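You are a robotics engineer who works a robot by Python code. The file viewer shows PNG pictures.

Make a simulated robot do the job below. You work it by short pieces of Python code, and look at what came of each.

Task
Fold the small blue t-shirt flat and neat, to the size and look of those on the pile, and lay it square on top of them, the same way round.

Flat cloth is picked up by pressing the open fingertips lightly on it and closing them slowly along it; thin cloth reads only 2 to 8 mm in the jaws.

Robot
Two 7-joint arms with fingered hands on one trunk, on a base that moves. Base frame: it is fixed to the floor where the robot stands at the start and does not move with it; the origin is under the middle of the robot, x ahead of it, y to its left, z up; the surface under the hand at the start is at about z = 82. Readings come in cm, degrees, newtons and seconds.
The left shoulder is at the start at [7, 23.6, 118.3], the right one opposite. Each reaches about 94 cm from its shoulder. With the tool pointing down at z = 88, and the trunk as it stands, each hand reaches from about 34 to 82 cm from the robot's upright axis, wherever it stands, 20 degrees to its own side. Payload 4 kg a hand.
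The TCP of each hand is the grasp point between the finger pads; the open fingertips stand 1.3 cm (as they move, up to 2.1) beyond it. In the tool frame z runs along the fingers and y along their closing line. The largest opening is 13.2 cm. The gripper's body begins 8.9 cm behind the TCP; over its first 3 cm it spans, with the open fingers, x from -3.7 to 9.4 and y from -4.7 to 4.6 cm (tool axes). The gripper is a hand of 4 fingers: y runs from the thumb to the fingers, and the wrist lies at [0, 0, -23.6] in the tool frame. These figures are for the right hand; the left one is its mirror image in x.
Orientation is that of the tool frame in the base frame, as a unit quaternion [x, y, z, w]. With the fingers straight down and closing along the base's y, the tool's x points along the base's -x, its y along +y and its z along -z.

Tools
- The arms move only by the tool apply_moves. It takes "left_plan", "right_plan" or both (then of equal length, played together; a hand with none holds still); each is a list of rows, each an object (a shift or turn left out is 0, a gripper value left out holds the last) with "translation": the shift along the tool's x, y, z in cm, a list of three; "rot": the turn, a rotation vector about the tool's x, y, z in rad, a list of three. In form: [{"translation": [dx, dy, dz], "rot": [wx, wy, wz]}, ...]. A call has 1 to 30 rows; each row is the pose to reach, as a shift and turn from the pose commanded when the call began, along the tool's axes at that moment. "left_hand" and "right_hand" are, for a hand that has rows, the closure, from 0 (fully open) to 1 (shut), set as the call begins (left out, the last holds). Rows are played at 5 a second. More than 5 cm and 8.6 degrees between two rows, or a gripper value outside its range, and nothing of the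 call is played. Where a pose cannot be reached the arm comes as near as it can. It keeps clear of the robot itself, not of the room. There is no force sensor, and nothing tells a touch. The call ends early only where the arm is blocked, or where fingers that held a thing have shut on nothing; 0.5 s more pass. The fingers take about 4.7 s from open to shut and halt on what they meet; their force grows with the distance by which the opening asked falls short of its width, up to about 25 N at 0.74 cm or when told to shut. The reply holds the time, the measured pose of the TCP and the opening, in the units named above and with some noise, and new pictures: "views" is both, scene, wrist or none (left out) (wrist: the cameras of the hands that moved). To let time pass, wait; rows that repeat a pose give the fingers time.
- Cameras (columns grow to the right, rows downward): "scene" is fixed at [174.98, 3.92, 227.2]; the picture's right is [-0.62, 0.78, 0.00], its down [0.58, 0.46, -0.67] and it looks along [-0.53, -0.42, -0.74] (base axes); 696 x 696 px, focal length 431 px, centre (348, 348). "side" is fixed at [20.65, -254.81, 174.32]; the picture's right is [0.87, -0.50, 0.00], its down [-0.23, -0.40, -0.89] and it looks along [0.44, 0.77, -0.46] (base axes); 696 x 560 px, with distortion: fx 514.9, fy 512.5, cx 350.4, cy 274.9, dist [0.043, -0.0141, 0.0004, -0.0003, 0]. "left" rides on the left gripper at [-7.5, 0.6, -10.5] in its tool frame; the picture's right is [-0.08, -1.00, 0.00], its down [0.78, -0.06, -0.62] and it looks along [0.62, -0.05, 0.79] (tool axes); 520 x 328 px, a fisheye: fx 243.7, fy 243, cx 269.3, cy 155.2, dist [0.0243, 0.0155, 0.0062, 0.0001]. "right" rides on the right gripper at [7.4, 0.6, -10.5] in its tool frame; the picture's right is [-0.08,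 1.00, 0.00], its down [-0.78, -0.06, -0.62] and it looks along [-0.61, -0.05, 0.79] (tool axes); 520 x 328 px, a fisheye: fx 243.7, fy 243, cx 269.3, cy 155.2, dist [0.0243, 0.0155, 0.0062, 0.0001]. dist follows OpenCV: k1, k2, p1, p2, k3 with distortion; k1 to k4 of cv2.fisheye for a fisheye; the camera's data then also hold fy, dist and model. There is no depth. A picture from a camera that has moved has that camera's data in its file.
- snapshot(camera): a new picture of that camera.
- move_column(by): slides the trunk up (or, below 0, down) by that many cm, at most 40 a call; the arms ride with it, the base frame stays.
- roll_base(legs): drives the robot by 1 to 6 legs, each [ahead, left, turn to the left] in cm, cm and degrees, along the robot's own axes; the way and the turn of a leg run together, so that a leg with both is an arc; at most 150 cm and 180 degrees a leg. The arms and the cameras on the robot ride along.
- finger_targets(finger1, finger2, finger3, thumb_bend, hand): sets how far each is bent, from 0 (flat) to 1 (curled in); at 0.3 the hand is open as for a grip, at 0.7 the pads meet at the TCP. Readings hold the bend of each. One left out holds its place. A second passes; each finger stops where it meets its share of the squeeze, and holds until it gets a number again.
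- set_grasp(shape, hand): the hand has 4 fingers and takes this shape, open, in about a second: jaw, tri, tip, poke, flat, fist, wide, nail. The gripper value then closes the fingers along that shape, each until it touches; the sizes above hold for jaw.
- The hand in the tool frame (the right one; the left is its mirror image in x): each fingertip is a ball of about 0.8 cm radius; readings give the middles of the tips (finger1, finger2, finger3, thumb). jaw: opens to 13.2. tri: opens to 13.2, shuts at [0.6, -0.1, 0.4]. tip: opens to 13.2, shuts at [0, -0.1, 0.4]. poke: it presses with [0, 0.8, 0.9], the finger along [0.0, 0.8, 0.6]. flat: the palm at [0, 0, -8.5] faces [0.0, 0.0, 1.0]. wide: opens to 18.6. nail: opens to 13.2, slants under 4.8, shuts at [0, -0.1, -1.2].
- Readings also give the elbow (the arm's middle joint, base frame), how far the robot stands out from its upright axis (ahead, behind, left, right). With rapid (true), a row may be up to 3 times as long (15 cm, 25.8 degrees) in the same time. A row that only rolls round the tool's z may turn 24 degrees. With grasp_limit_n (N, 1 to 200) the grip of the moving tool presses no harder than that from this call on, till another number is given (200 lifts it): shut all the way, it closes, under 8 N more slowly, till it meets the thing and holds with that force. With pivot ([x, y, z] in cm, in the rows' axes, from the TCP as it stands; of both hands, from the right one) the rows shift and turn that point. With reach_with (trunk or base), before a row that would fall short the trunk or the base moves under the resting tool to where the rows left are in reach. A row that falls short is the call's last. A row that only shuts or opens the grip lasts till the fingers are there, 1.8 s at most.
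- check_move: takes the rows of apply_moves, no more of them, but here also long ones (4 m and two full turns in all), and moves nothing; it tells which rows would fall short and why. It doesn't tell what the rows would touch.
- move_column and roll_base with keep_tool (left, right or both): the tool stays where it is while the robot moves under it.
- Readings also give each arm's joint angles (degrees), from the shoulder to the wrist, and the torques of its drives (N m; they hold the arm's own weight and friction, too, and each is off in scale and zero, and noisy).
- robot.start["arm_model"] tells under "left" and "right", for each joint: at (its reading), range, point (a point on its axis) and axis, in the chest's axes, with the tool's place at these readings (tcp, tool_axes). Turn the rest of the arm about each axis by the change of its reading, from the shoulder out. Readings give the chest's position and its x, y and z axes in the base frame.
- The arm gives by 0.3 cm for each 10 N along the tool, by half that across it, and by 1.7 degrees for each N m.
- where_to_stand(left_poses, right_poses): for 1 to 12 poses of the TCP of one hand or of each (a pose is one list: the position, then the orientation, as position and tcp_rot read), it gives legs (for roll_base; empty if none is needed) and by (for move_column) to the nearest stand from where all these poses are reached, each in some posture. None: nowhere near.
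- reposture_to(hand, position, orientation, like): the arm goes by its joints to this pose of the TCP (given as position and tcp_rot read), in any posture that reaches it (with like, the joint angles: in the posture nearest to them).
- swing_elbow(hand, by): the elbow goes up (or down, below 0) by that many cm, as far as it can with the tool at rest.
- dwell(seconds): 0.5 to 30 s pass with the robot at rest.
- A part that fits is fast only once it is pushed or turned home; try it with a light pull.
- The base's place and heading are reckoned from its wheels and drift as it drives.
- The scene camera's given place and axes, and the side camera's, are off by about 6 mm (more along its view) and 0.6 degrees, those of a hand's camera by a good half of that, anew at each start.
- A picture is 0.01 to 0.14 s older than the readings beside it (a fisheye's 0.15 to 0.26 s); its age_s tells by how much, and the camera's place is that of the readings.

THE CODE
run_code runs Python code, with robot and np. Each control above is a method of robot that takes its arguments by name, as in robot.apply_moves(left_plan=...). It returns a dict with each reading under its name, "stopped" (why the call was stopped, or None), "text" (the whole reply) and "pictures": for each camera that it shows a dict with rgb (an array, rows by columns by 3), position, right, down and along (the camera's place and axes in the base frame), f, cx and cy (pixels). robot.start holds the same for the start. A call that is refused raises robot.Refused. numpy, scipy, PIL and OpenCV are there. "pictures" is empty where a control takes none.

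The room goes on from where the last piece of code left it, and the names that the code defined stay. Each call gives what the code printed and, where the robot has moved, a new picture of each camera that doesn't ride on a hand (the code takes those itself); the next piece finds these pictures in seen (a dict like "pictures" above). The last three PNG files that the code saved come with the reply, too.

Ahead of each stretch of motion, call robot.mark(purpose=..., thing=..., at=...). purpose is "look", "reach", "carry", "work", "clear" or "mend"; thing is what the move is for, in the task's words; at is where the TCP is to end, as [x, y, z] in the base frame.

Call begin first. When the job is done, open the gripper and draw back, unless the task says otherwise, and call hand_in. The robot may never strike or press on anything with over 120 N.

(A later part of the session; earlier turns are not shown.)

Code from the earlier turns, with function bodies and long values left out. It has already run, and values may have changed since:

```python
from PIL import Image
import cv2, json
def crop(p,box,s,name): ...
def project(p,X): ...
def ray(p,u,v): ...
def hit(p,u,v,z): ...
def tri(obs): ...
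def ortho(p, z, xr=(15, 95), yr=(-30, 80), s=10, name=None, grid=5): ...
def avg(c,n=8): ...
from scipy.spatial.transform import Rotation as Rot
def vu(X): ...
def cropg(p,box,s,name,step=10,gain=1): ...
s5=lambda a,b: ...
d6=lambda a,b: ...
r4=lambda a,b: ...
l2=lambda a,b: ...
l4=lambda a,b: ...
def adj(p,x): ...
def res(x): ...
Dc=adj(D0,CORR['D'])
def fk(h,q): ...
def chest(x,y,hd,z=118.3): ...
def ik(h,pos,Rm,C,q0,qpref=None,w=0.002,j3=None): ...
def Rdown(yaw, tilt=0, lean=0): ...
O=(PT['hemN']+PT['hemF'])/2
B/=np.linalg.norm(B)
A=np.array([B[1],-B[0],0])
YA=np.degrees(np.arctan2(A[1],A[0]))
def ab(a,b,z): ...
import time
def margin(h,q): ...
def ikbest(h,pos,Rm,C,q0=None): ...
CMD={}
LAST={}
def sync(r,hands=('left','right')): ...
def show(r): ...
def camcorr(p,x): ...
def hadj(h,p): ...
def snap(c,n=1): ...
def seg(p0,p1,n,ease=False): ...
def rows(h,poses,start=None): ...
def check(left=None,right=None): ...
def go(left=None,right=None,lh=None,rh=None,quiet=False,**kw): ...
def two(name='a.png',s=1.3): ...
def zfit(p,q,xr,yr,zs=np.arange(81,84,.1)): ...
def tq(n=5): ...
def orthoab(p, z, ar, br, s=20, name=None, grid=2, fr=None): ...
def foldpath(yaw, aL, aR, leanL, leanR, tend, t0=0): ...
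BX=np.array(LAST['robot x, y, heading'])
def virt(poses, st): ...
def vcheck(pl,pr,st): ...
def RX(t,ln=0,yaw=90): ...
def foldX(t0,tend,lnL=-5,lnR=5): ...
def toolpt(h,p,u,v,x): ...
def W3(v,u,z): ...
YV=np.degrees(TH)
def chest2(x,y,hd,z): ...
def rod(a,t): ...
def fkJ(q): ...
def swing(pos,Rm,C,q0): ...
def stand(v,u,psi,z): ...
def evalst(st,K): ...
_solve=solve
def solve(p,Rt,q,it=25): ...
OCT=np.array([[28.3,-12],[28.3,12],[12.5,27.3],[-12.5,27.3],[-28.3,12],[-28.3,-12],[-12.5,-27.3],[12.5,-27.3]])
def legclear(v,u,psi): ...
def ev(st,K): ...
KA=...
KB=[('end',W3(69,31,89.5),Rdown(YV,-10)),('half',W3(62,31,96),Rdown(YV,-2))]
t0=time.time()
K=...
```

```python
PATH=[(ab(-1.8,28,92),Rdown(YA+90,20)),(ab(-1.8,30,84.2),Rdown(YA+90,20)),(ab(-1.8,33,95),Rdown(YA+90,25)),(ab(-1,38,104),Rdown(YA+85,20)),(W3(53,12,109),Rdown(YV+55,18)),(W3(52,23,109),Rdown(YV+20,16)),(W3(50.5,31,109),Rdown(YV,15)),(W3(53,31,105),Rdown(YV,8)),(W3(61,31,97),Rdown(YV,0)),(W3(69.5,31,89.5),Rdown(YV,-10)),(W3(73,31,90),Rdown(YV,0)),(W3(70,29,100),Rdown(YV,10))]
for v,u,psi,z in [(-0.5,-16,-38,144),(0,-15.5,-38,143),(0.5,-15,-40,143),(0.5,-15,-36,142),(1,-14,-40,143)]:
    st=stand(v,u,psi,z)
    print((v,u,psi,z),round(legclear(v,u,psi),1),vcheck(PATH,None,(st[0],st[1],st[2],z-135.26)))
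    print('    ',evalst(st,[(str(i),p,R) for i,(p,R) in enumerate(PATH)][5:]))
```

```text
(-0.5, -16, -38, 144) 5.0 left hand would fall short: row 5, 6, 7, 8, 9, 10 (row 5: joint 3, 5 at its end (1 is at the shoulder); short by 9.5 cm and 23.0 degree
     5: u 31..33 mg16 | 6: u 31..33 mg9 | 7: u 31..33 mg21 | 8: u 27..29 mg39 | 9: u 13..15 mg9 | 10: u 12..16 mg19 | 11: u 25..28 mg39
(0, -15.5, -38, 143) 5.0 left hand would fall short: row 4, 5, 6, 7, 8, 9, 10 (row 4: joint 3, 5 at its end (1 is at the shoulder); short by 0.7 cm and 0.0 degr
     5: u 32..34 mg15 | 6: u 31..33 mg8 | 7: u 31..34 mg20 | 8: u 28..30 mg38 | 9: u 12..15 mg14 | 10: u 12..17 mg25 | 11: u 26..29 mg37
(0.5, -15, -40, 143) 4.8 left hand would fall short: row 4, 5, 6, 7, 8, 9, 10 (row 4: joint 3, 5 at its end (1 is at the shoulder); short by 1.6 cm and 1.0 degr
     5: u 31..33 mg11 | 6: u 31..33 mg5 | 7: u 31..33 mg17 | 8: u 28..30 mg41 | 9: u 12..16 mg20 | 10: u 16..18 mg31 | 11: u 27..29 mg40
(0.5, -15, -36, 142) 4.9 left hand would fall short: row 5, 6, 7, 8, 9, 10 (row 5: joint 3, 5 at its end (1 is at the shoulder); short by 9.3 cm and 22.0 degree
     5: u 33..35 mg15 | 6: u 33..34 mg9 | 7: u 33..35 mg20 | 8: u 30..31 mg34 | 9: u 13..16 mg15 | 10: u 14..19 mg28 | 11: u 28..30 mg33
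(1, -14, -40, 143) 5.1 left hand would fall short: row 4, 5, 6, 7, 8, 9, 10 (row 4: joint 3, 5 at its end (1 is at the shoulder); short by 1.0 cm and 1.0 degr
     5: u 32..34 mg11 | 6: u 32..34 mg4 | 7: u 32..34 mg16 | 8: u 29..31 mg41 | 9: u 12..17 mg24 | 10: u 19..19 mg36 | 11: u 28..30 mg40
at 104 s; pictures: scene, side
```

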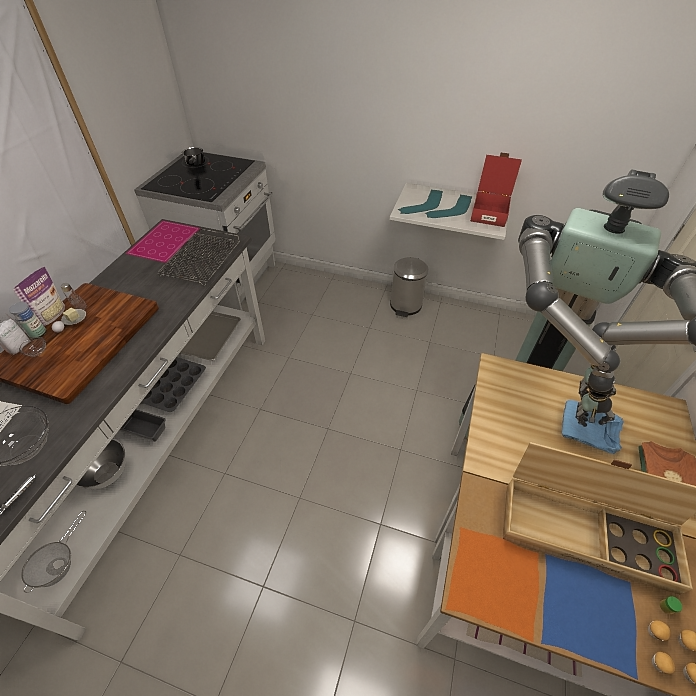

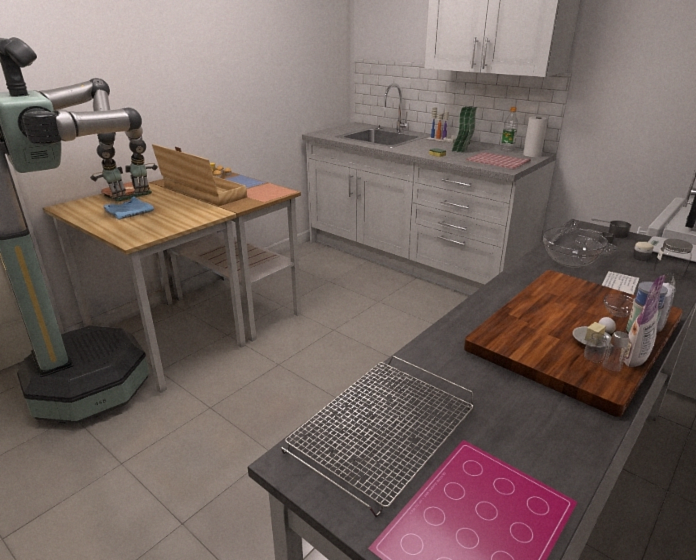

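```python
st=stand(-0.5,-16,-38,144.5); C=chest2(*st)
def mg(p,R,j7):
    o=swing(p,R,C,np.array([100,45,-122,100,-65,0,j7])); return f"{max(x[1] for x in o):3.0f}" if o else ' --'
for v,u,z in [(50,2,100),(51,6,104),(54,8,105),(53,14,109),(56,14,109),(53,22,109),(55,22,109)]:
    print((v,u,z),' | '.join(f"y{y}: "+' '.join(mg(W3(v,u,z),Rdown(YV+y,t),y) for t in(0,10,20,30)) for y in(82,60,40,20,0)))
```

```text
(50, 2, 100) y82:  19  11   7   5 | y60:  19  12   8   3 | y40:  19  15  10   3 | y20:  19  13   9   7 | y0:  19  13   8   5
(51, 6, 104) y82:  17   4  --  -- | y60:  17   8  --  -- | y40:  17  12   5  -- | y20:  17  12   6   3 | y0:  17  12   7   3
(54, 8, 105) y82:  15   4  --  -- | y60:  15   7  --  -- | y40:  15  14   8  -- | y20:  15  17  11   7 | y0:  15  17  11   7
(53, 14, 109) y82:  10   1  --  -- | y60:  10   6  --  -- | y40:  10  11  10   5 | y20:  10  15   9   4 | y0:  10  16  11   6
(56, 14, 109) y82:   8  --  --  -- | y60:   8   4  --  -- | y40:   8  10  10   6 | y20:   8  15  14   9 | y0:   8  20  15  11
(53, 22, 109) y82:  19  11   1  -- | y60:  19  19  13   5 | y40:  19  23  16  11 | y20:  19  21  16  11 | y0:  19  19  13   9
(55, 22, 109) y82:  15   7  --  -- | y60:  15  15  12   5 | y40:  15  23  19  14 | y20:  15  24  19  14 | y0:  15  22  16  12
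at 104 s; pictures: none, as the robot has not moved
```

```python
PATH=[(ab(-1.8,28,92),Rdown(YA+90,20)),(ab(-1.8,30,84.2),Rdown(YA+90,20)),(ab(-1.8,33,94),Rdown(YA+90,10)),(ab(-1.8,38,104),Rdown(YA+90,0)),(W3(51,9,108),Rdown(YV+70,0)),(W3(52,16,109),Rdown(YV+42,5)),(W3(52,24,109),Rdown(YV+15,10)),(W3(50.5,31,109),Rdown(YV,12)),(W3(53,31,105),Rdown(YV,8)),(W3(61,31,97),Rdown(YV,0)),(W3(69.5,31,89.5),Rdown(YV,-10)),(W3(73,31,90),Rdown(YV,0)),(W3(70,29,100),Rdown(YV,10))]
for v,u,psi,z in [(-0.5,-16,-38,144.5),(0,-15.5,-38,144),(0,-15.5,-38,145.5)]:
    st=stand(v,u,psi,z)
    print((v,u,psi,z),round(legclear(v,u,psi),1),vcheck(PATH,None,(st[0],st[1],st[2],z-135.26)))
    print('    ',evalst(st,[(str(i),p,R) for i,(p,R) in enumerate(PATH)][6:]))
# the drive, as one arc
st=stand(0,-15.6,-38,144.5); d=Rot.from_euler('z',-BX[2],degrees=True).apply([st[0]-BX[0],st[1]-BX[1],0]); print(st,d,st[2]-BX[2])
for t in np.linspace(0,1,6): print(round(legclear(5.28+(0-5.28)*t,-8.42+(-15.6+8.42)*t,-12.3+(-38+12.3)*t),1),end=' ')
```

```text
(-0.5, -16, -38, 144.5) 5.0 every row is in reach
     6: u 31..33 mg18 | 7: u 31..33 mg12 | 8: u 31..33 mg22 | 9: u 27..29 mg40 | 10: u 14..15 mg7 | 11: u 12..16 mg19 | 12: u 24..28 mg39
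(0, -15.5, -38, 144) 5.0 every row is in reach
     6: u 32..34 mg17 | 7: u 32..33 mg11 | 8: u 31..34 mg21 | 9: u 28..30 mg39 | 10: u 13..15 mg13 | 11: u 12..17 mg24 | 12: u 26..28 mg39
(0, -15.5, -38, 145.5) 5.0 every row is in reach
     6: u 31..34 mg19 | 7: u 32..33 mg12 | 8: u 31..34 mg23 | 9: u 28..30 mg42 | 10: u 13..16 mg10 | 11: u 12..16 mg20 | 12: u 25..28 mg42
(np.float64(5.258686031400081), np.float64(-14.686940499067791), np.float64(-18.3), 144.5) [-3.63 -8.14  0.  ] -25.700000000000003
5.4 3.9 3.1 4.3 4.9 4.9
at 104 s; pictures: scene, side
```

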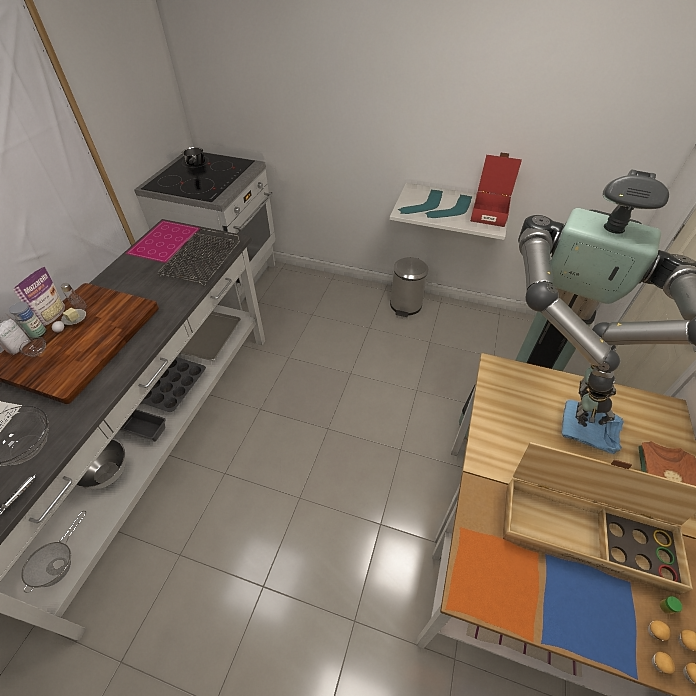

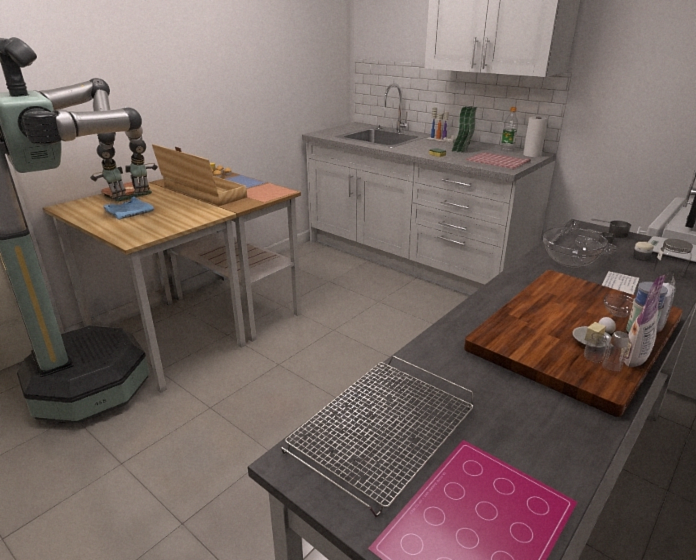

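```python
def arc(P,leg):
    h=np.radians(leg[2]); k=np.sinc(h/2/np.pi); d=Rot.from_euler('z',P[2]+leg[2]/2,degrees=True).apply([leg[0],leg[1],0])*k
    return np.array([P[0]+d[0],P[1]+d[1],P[2]+leg[2]])
l1=[-3.5,-2.8,-11]; P1=arc(BX,l1); dh=st[2]-P1[2]
d=Rot.from_euler('z',-(P1[2]+dh/2),degrees=True).apply([st[0]-P1[0],st[1]-P1[1],0]); l2=[float(d[0]),float(d[1]),float(dh)]
for P0,lg in((BX,l1),(P1,l2)):
    for t in(.33,.66,1):
        Q=arc(P0,np.array(lg)*t); w=vu([Q[0],Q[1],0]); print(round(legclear(w[0],w[1],Q[2]-YV),1),end=' ')
print(l2)
robot.mark(purpose='reach',thing='small blue t-shirt',at=[round(v,1) for v in ab(-1.8,30,84.2)])
r=robot.roll_base(legs=[l1,l2]); show(r)
r=robot.move_column(by=9); show(r); sync(r); BX=np.array(r['robot x, y, heading']); print(vu([BX[0],BX[1],0]),BX[2]-YV,r['trunk travel left (down, up)'])
for h in('left','right'): print(h,(CMD[h][0]-O)@A,(CMD[h][0]-O)@B,CMD[h][0][2])
l=snap('left',3);rr=snap('right',3);s=snap('scene',5)
a=orthoab(l,82.2,(-30,20),(-10,70),s=10,grid=5);b=orthoab(s,82.2,(-30,20),(-10,70),s=10,grid=5);Image.fromarray(np.vstack([a,b])).save('a.png')
orthoab(s,84,(-16,12),(24,58),s=24,name='b.png');
```

```text
5.0 4.5 5.6 5.8 5.5 4.9 [1.9020925791802465, -5.363250881544253, -14.700000000000001]
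t 106.7 stopped None base [5.01, -14.9, -17.6] chest [5.77, -14.84, 135.28]
left [45.52, -7.24, 93.26] open 3.27 q [102.5, 17.2, -131.0, 128.6, -70.2, -11.9, 112.1] elbow vu [ 51.33 -15.1  140.6 ]
   tips [[-2.26, 2.29, 0.53], [-0.03, 2.39, 0.59], [2.33, 2.34, 0.5], [0.0, -2.52, 0.35]] bend [0.6, 0.6, 0.6, 0.6] tq [15.23, 0.85, 5.97, 2.64, -0.37, -0.11, 0.17]
right [56.08, -8.71, 93.22] open 3.29 q [88.5, -13.6, -112.5, 67.4, -53.7, 14.9, -98.7] elbow vu [ 24.2  -49.88 133.19]
   tips [[2.27, 2.37, 0.48], [0.0, 2.39, 0.57], [-2.27, 2.42, 0.55], [-0.04, -2.61, 0.28]] bend [0.6, 0.6, 0.61, 0.6] tq [27.2, 0.27, 5.87, -2.35, 0.05, 0.06, 0.11]
t 108.3 stopped None base [5.01, -14.88, -17.6] chest [5.83, -14.78, 144.14]
left [45.55, -7.17, 102.23] open 3.27 q [102.6, 17.2, -131.0, 128.7, -70.1, -11.8, 112.1] elbow vu [ 51.33 -15.09 149.61]
   tips [[-2.26, 2.29, 0.53], [-0.03, 2.39, 0.59], [2.33, 2.34, 0.5], [0.0, -2.52, 0.35]] bend [0.6, 0.6, 0.6, 0.6] tq [15.55, 0.83, 6.38, 2.59, -0.48, 0.06, 0.24]
right [56.11, -8.66, 102.17] open 3.29 q [88.5, -13.5, -112.4, 67.6, -53.8, 14.8, -98.7] elbow vu [ 24.17 -49.96 142.21]
   tips [[2.27, 2.37, 0.48], [0.0, 2.39, 0.57], [-2.27, 2.42, 0.55], [-0.04, -2.61, 0.28]] bend [0.6, 0.6, 0.61, 0.6] tq [27.58, 1.51, 5.82, -0.84, -0.06, 0.08, 0.18]
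[ -0.3 -15.7   0. ] -37.3 [-92.2, 1.8]
left -7.831742809486743 10.421517107345062 102.23
right 2.1641346144156937 6.7045109832826295 102.17
at 108 s; pictures: scene, side, a.png, b.png
```

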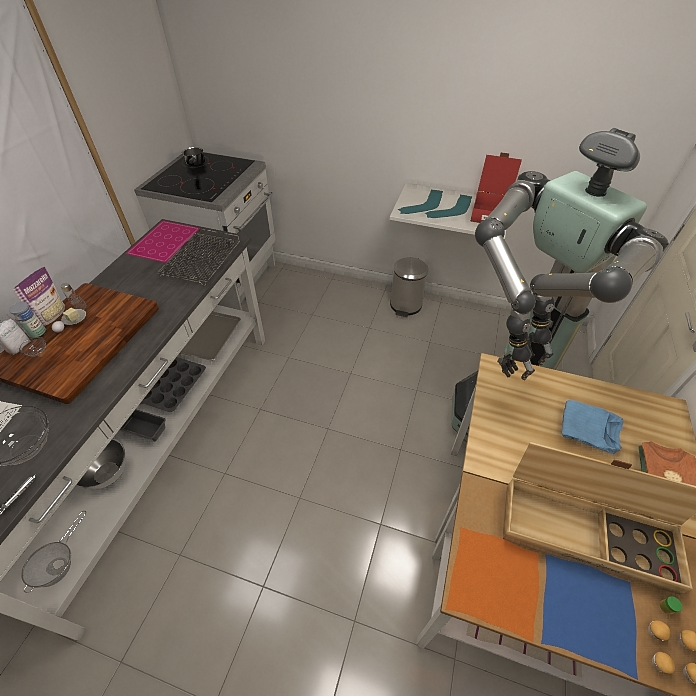

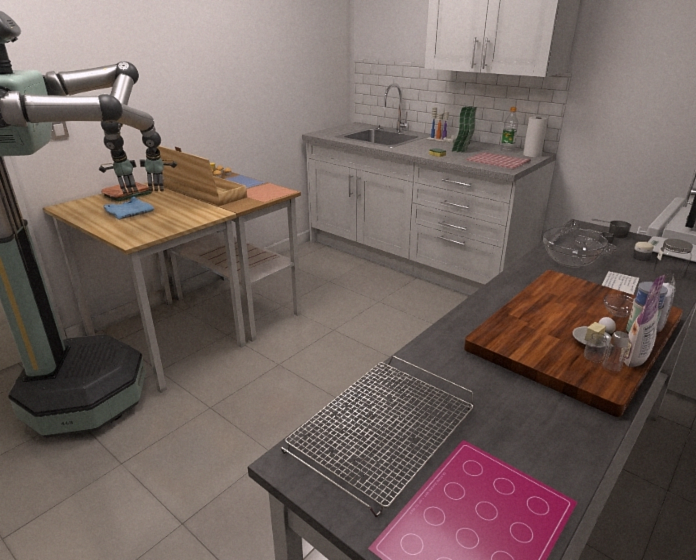

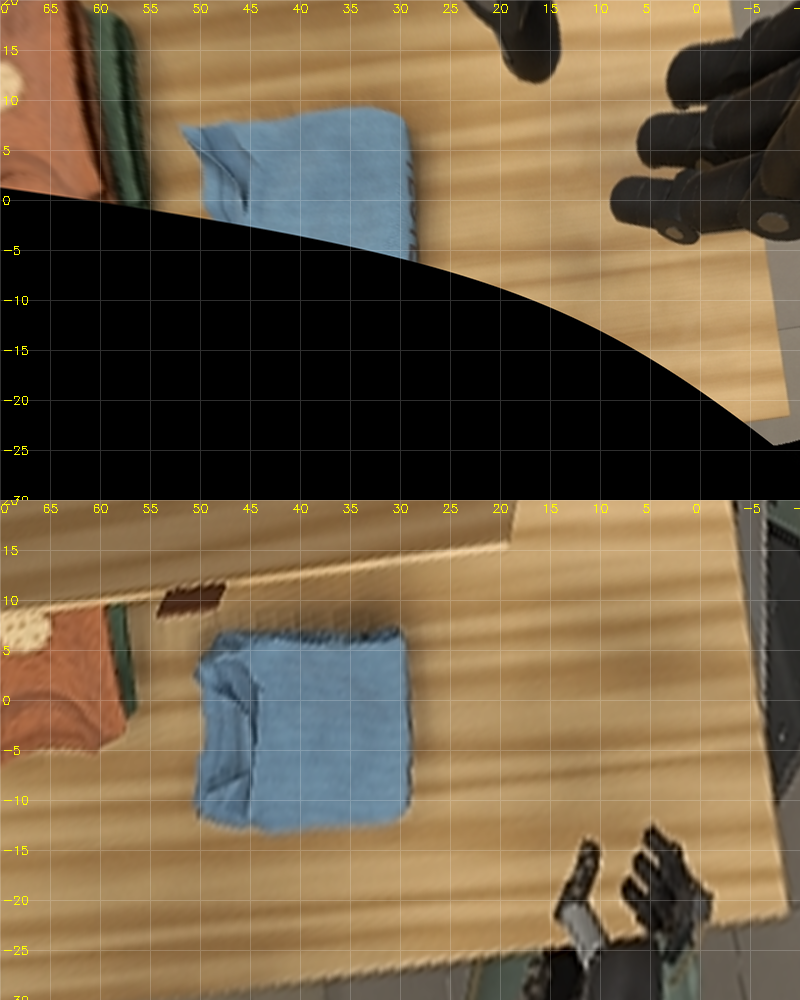

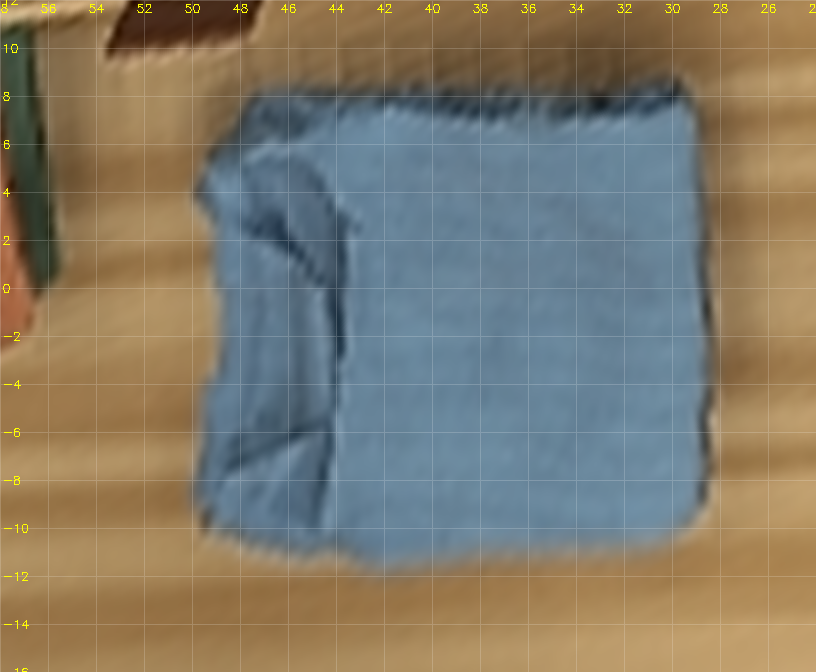

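```python
robot.mark(purpose='reach',thing='small blue t-shirt',at=[round(v,1) for v in ab(-1.8,40.5,84.7)])
R90=Rdown(YA+90,0)
m1=(ab(-2.6,36,92),Rdown(YA+88,2))
pl=seg(CMD['left'],m1,8)+[(ab(-2.1,38.7,89.8),R90),(ab(-1.8,40.1,87.8),R90),(ab(-1.8,40.4,86.3),R90),(ab(-1.8,40.4,85.3),R90),(ab(-1.8,40.4,84.7),R90)]
c=check(pl)
assert 'every row is in reach' in c['text']
r=go(pl,None,0.88)
l=snap('left',2);crop(l,(0,0,520,328),2.3,'a.png')
```

```text
every row is in reach
left fingertips at the last pose, as now bent (base frame): [[43.3, 20.6, 84.3], [45.5, 21.1, 84.2], [47.8, 21.5, 84.3], [44.5, 25.8, 84.5]]
left err [-0.03 -0.    0.07] [ 0.02 -0.23  0.15]
t 111.3 stopped None base [5.01, -14.88, -17.5] chest [5.74, -14.54, 144.33]
left [44.99, 23.4, 84.77] open 1.68 q [65.7, 82.2, -124.7, 105.2, -32.3, -16.5, 45.2] elbow vu [ 45.08  22.42 139.7 ]
   tips [[-2.3, 1.58, 0.53], [0.02, 1.58, 0.57], [2.3, 1.64, 0.5], [-0.01, -1.7, 0.37]] bend [0.65, 0.65, 0.65, 0.65] tq [5.15, 6.42, 5.07, 2.8, 0.21, 0.0, 0.16]
right [56.1, -8.67, 102.23] open 3.29 q [88.7, -13.3, -112.8, 67.8, -53.3, 15.0, -98.6] elbow vu [ 24.14 -50.07 142.38]
   tips [[2.27, 2.37, 0.48], [0.0, 2.39, 0.57], [-2.27, 2.42, 0.55], [-0.04, -2.61, 0.28]] bend [0.6, 0.6, 0.61, 0.6] tq [27.41, 0.43, 5.77, -1.71, 0.15, 0.04, 0.08]
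at 111 s; pictures: scene, side, a.png
```

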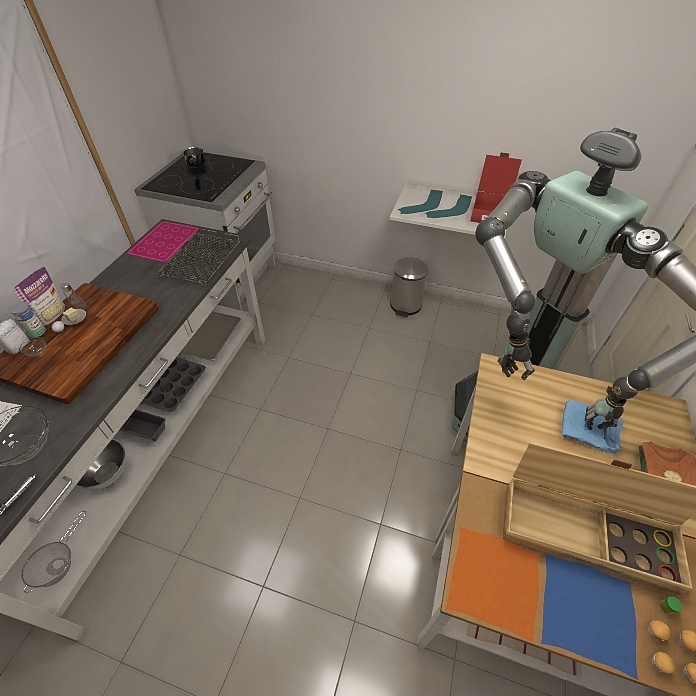

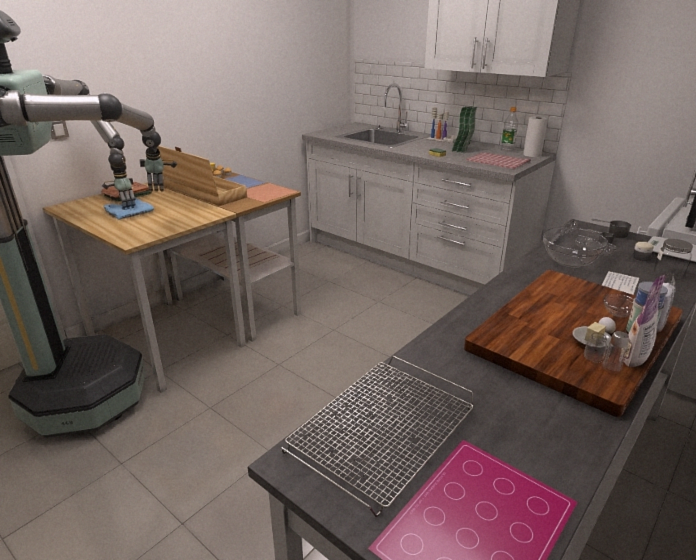

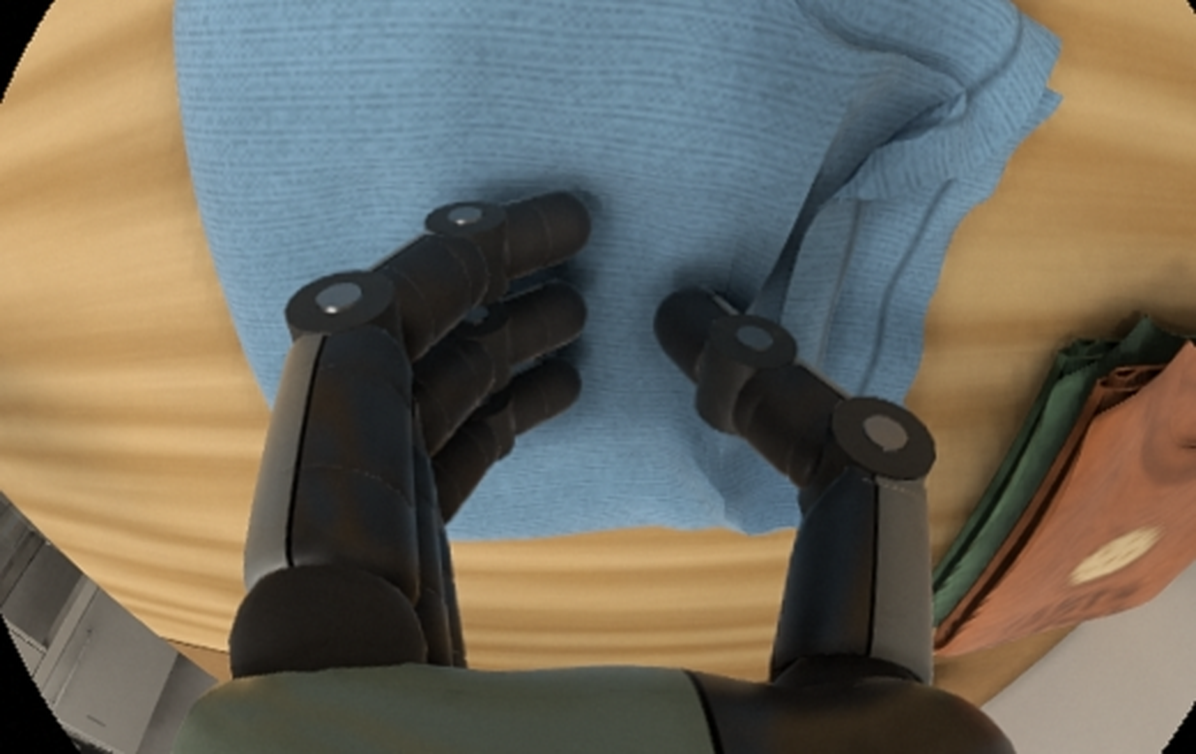

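```python
import inspect
l,r=two('a.png')
s=snap('scene',4); d=snap('side',4)
c=project(s,ab(-1.8,40,84)); print(c); crop(s,(int(c[0]-80),int(c[1]-70),int(c[0]+80),int(c[1]+70)),5,'b.png')
c=project(d,ab(-1.8,40,84)); print(c); crop(d,(int(c[0]-70),int(c[1]-70),int(c[0]+70),int(c[1]+40)),6,'c.png')
```

```text
[594.32 425.13]
[126.69 207.04]
at 111 s; pictures: a.png, b.png, c.png
```

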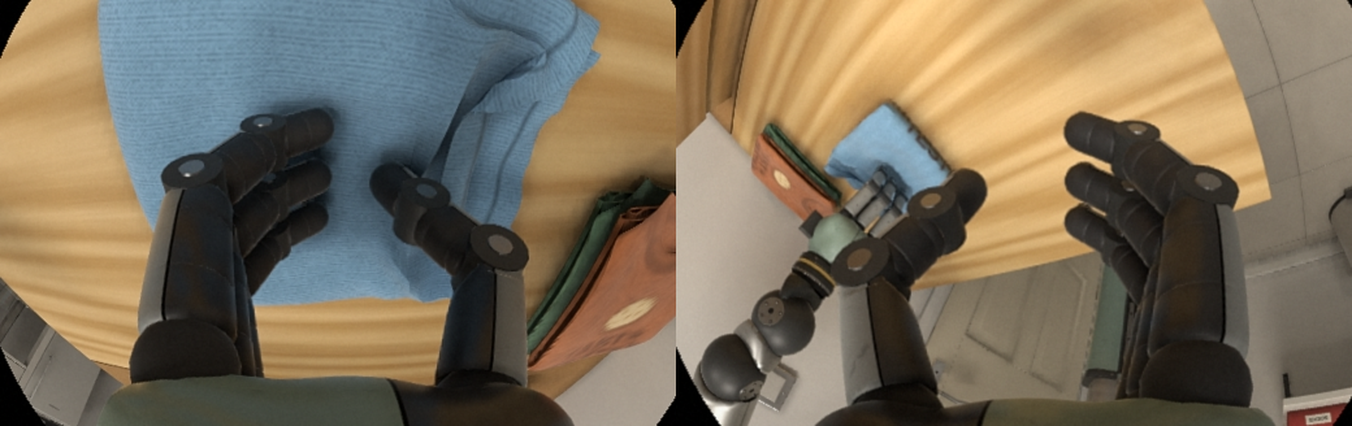

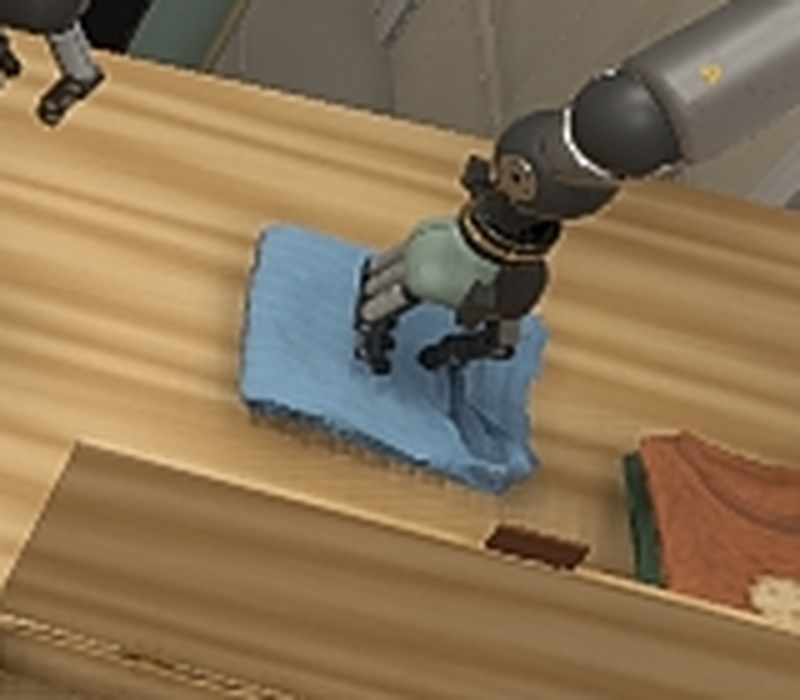

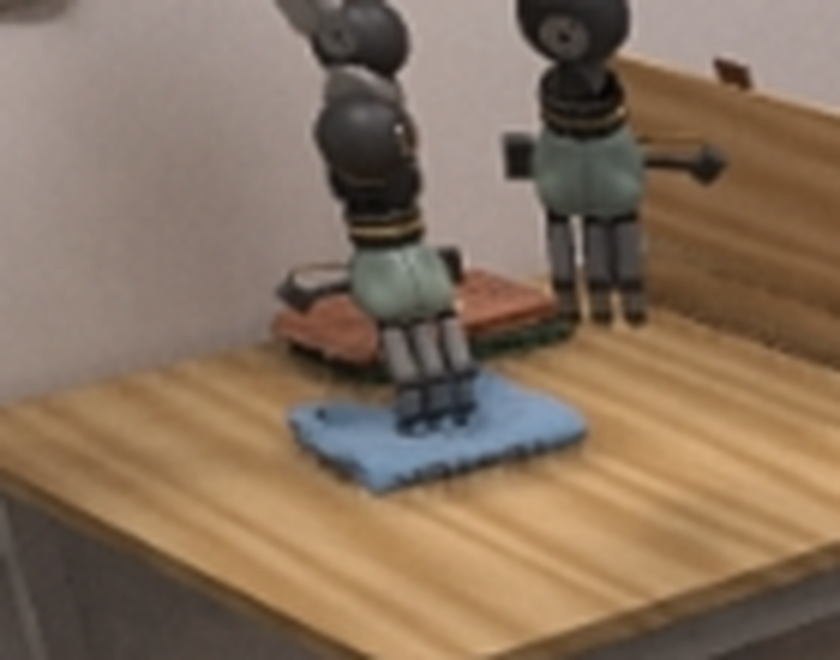

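```python
for k,v in LAST.items():
    if k.startswith('left') : print(k,v)
crop(l,(240,0,520,260),4,'a.png')
orthoab(l,83.5,(-14,12),(26,54),30,'b.png')
```

```text
left_position [44.99, 23.4, 84.77]
left_tcp_rot [0.994, 0.109, 0.002, 0.0]
left_opening 1.68
left_shape jaw
left_bend [0.65, 0.65, 0.65, 0.65]
left_fingertips [[-2.3, 1.58, 0.53], [0.02, 1.58, 0.57], [2.3, 1.64, 0.5], [-0.01, -1.7, 0.37]]
left_joint angles [65.7, 82.2, -124.7, 105.2, -32.3, -16.5, 45.2]
left_joint torques [5.15, 6.42, 5.07, 2.8, 0.21, 0.0, 0.16]
left_elbow [34.88, 36.3, 139.7]
left joints allow a turn about the tool's z of [220.0, -120.0]
at 111 s; pictures: a.png, b.png
```

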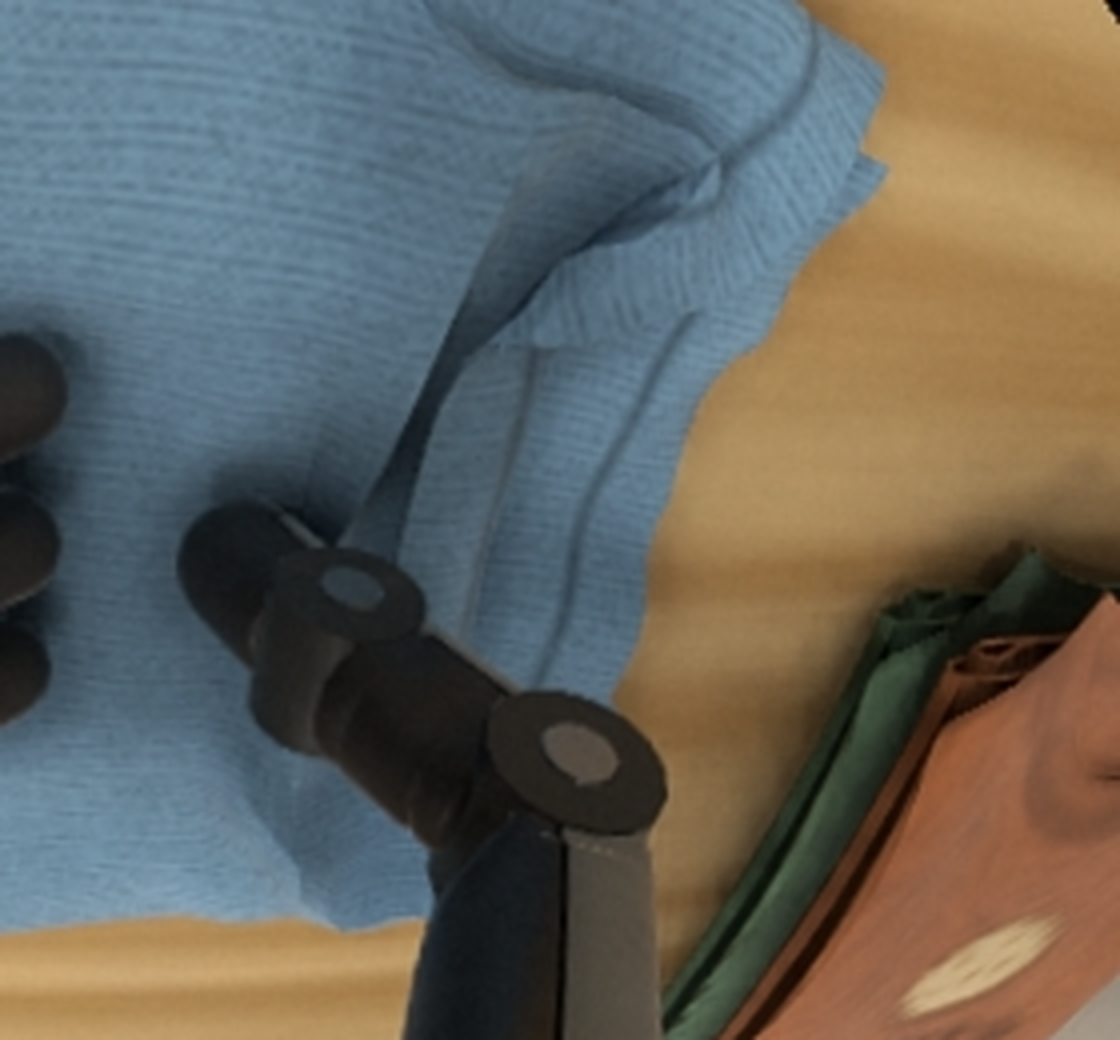

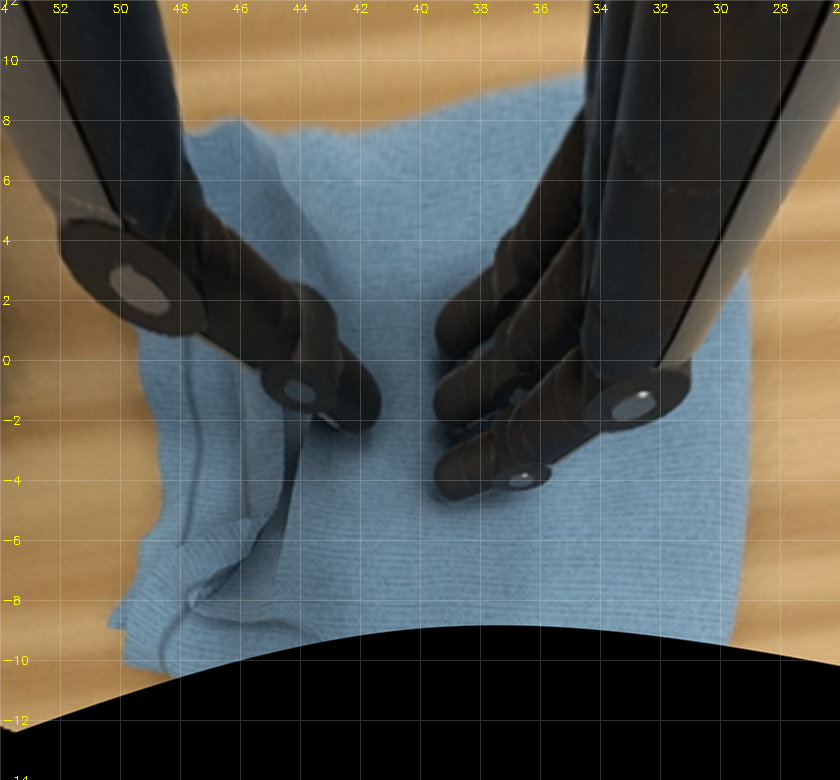

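```python
robot.mark(purpose='work',thing='small blue t-shirt',at=list(ab(-1.8,44.2,84.4)))
pl=[(ab(-1.8,40.4+2.1*(i+1)/7,84.35),R90) for i in range(7)]
r=go(left=pl,lh=0.55,quiet=True); print(r['left_opening'],r['left_fingertips'])
l=snap('left'); crop(l,(140,0,520,300),3,'a.png'); orthoab(l,83.5,(-14,12),(26,54),30,'b.png')
```

```text
left err [-0.09 -0.02  0.13] [-0.09 -0.24  0.15]
5.2 [[-2.29, 3.78, 0.44], [-0.01, 3.49, 0.55], [2.25, 3.8, 0.43], [0.0, -3.11, 0.3]]
at 113 s; pictures: scene, side, a.png, b.png
```

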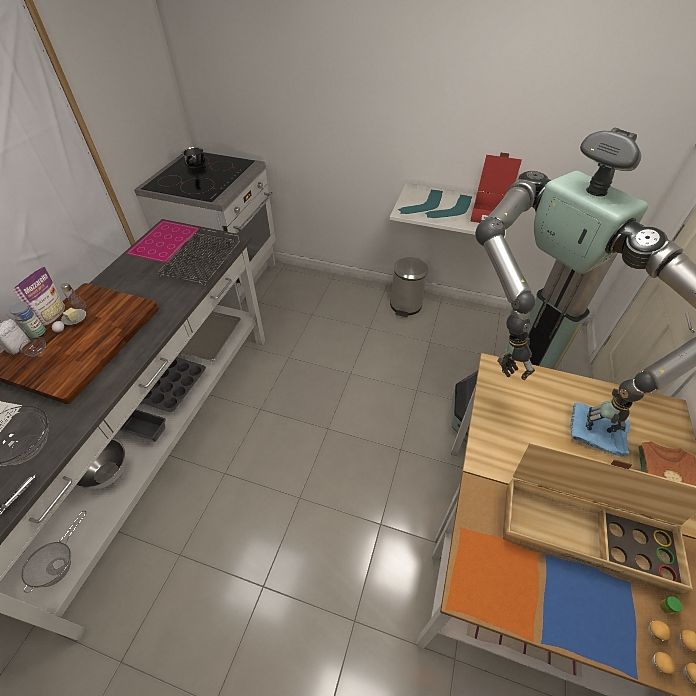

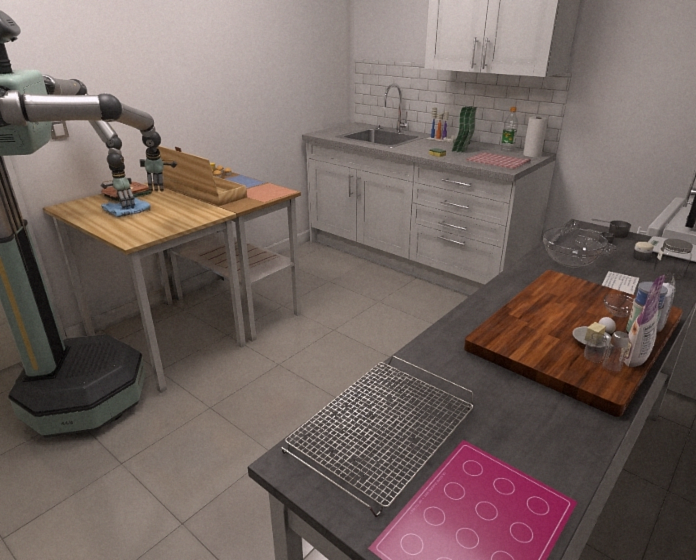

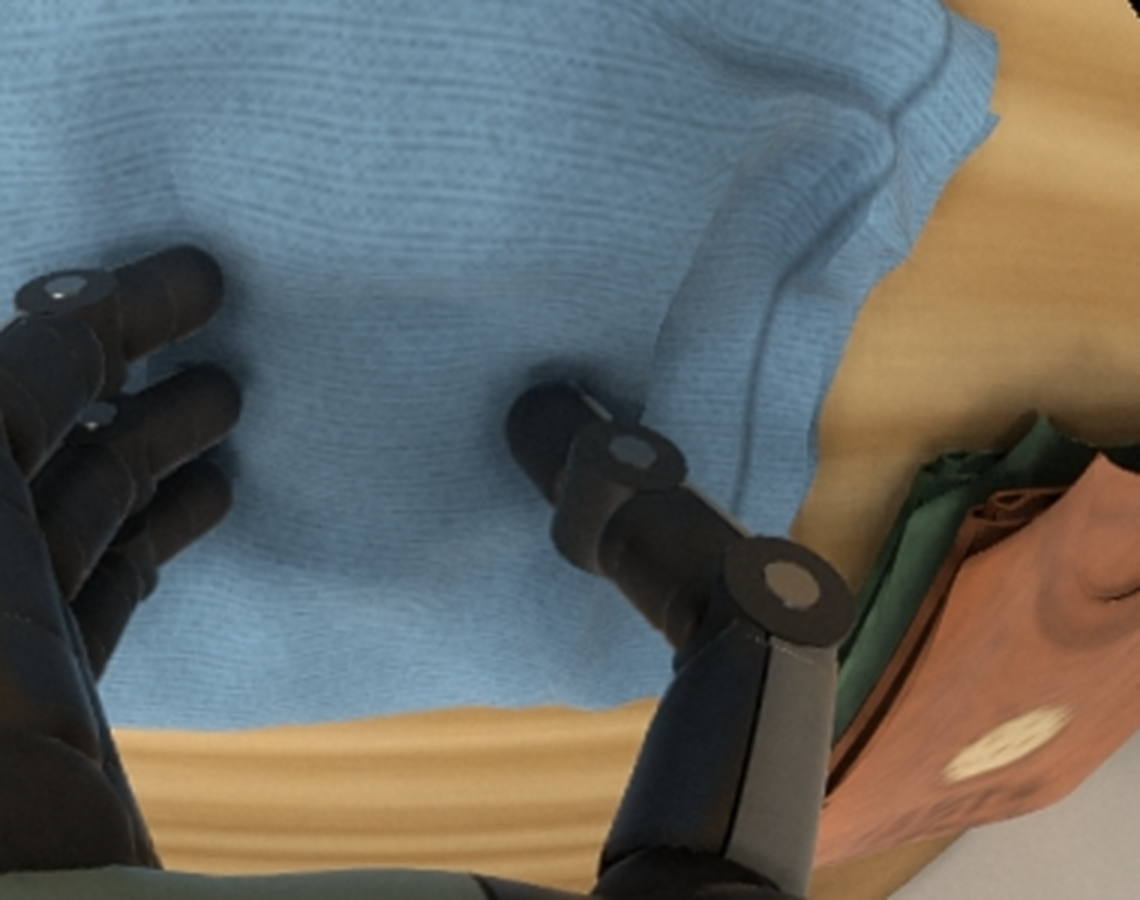

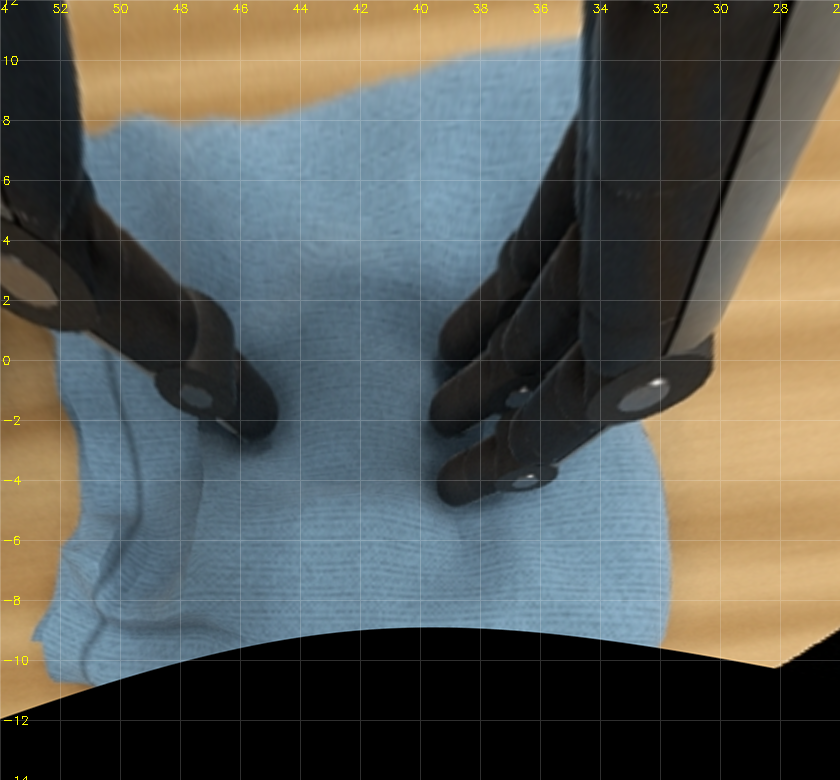

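```python
robot.mark(purpose='reach',thing='small blue t-shirt',at=list(ab(-1.8,32,91)))
p0=CMD['left']
pl=[(ab(-1.8,42.5,85.6),R90),(ab(-1.8,42.2,87.6),R90),(ab(-1.8,40.8,89.6),Rdown(YA+90,3)),(ab(-1.8,38.2,91),Rdown(YA+90,8)),(ab(-1.8,35.2,91.6),Rdown(YA+90,13)),(ab(-1.8,33,91.5),Rdown(YA+90,17.5)),(ab(-1.8,32,91),Rdown(YA+90,20))]
r=go(left=pl,quiet=True); print(r['left_opening'],r['left_fingertips'])
l,rr=two('a.png',1.4); orthoab(l,83.8,(-14,12),(26,56),30,'b.png')
s=snap('scene',4); orthoab(s,83.8,(-16,14),(24,60),24,'c.png')
```

```text
left err [-0.03  0.02  0.06] [0.04 0.02 0.11]
5.91 [[-2.31, 3.69, 0.51], [-0.04, 3.68, 0.47], [2.24, 3.76, 0.51], [0.02, -3.85, 0.5]]
at 115 s; pictures: scene, side, a.png, b.png, c.png
```

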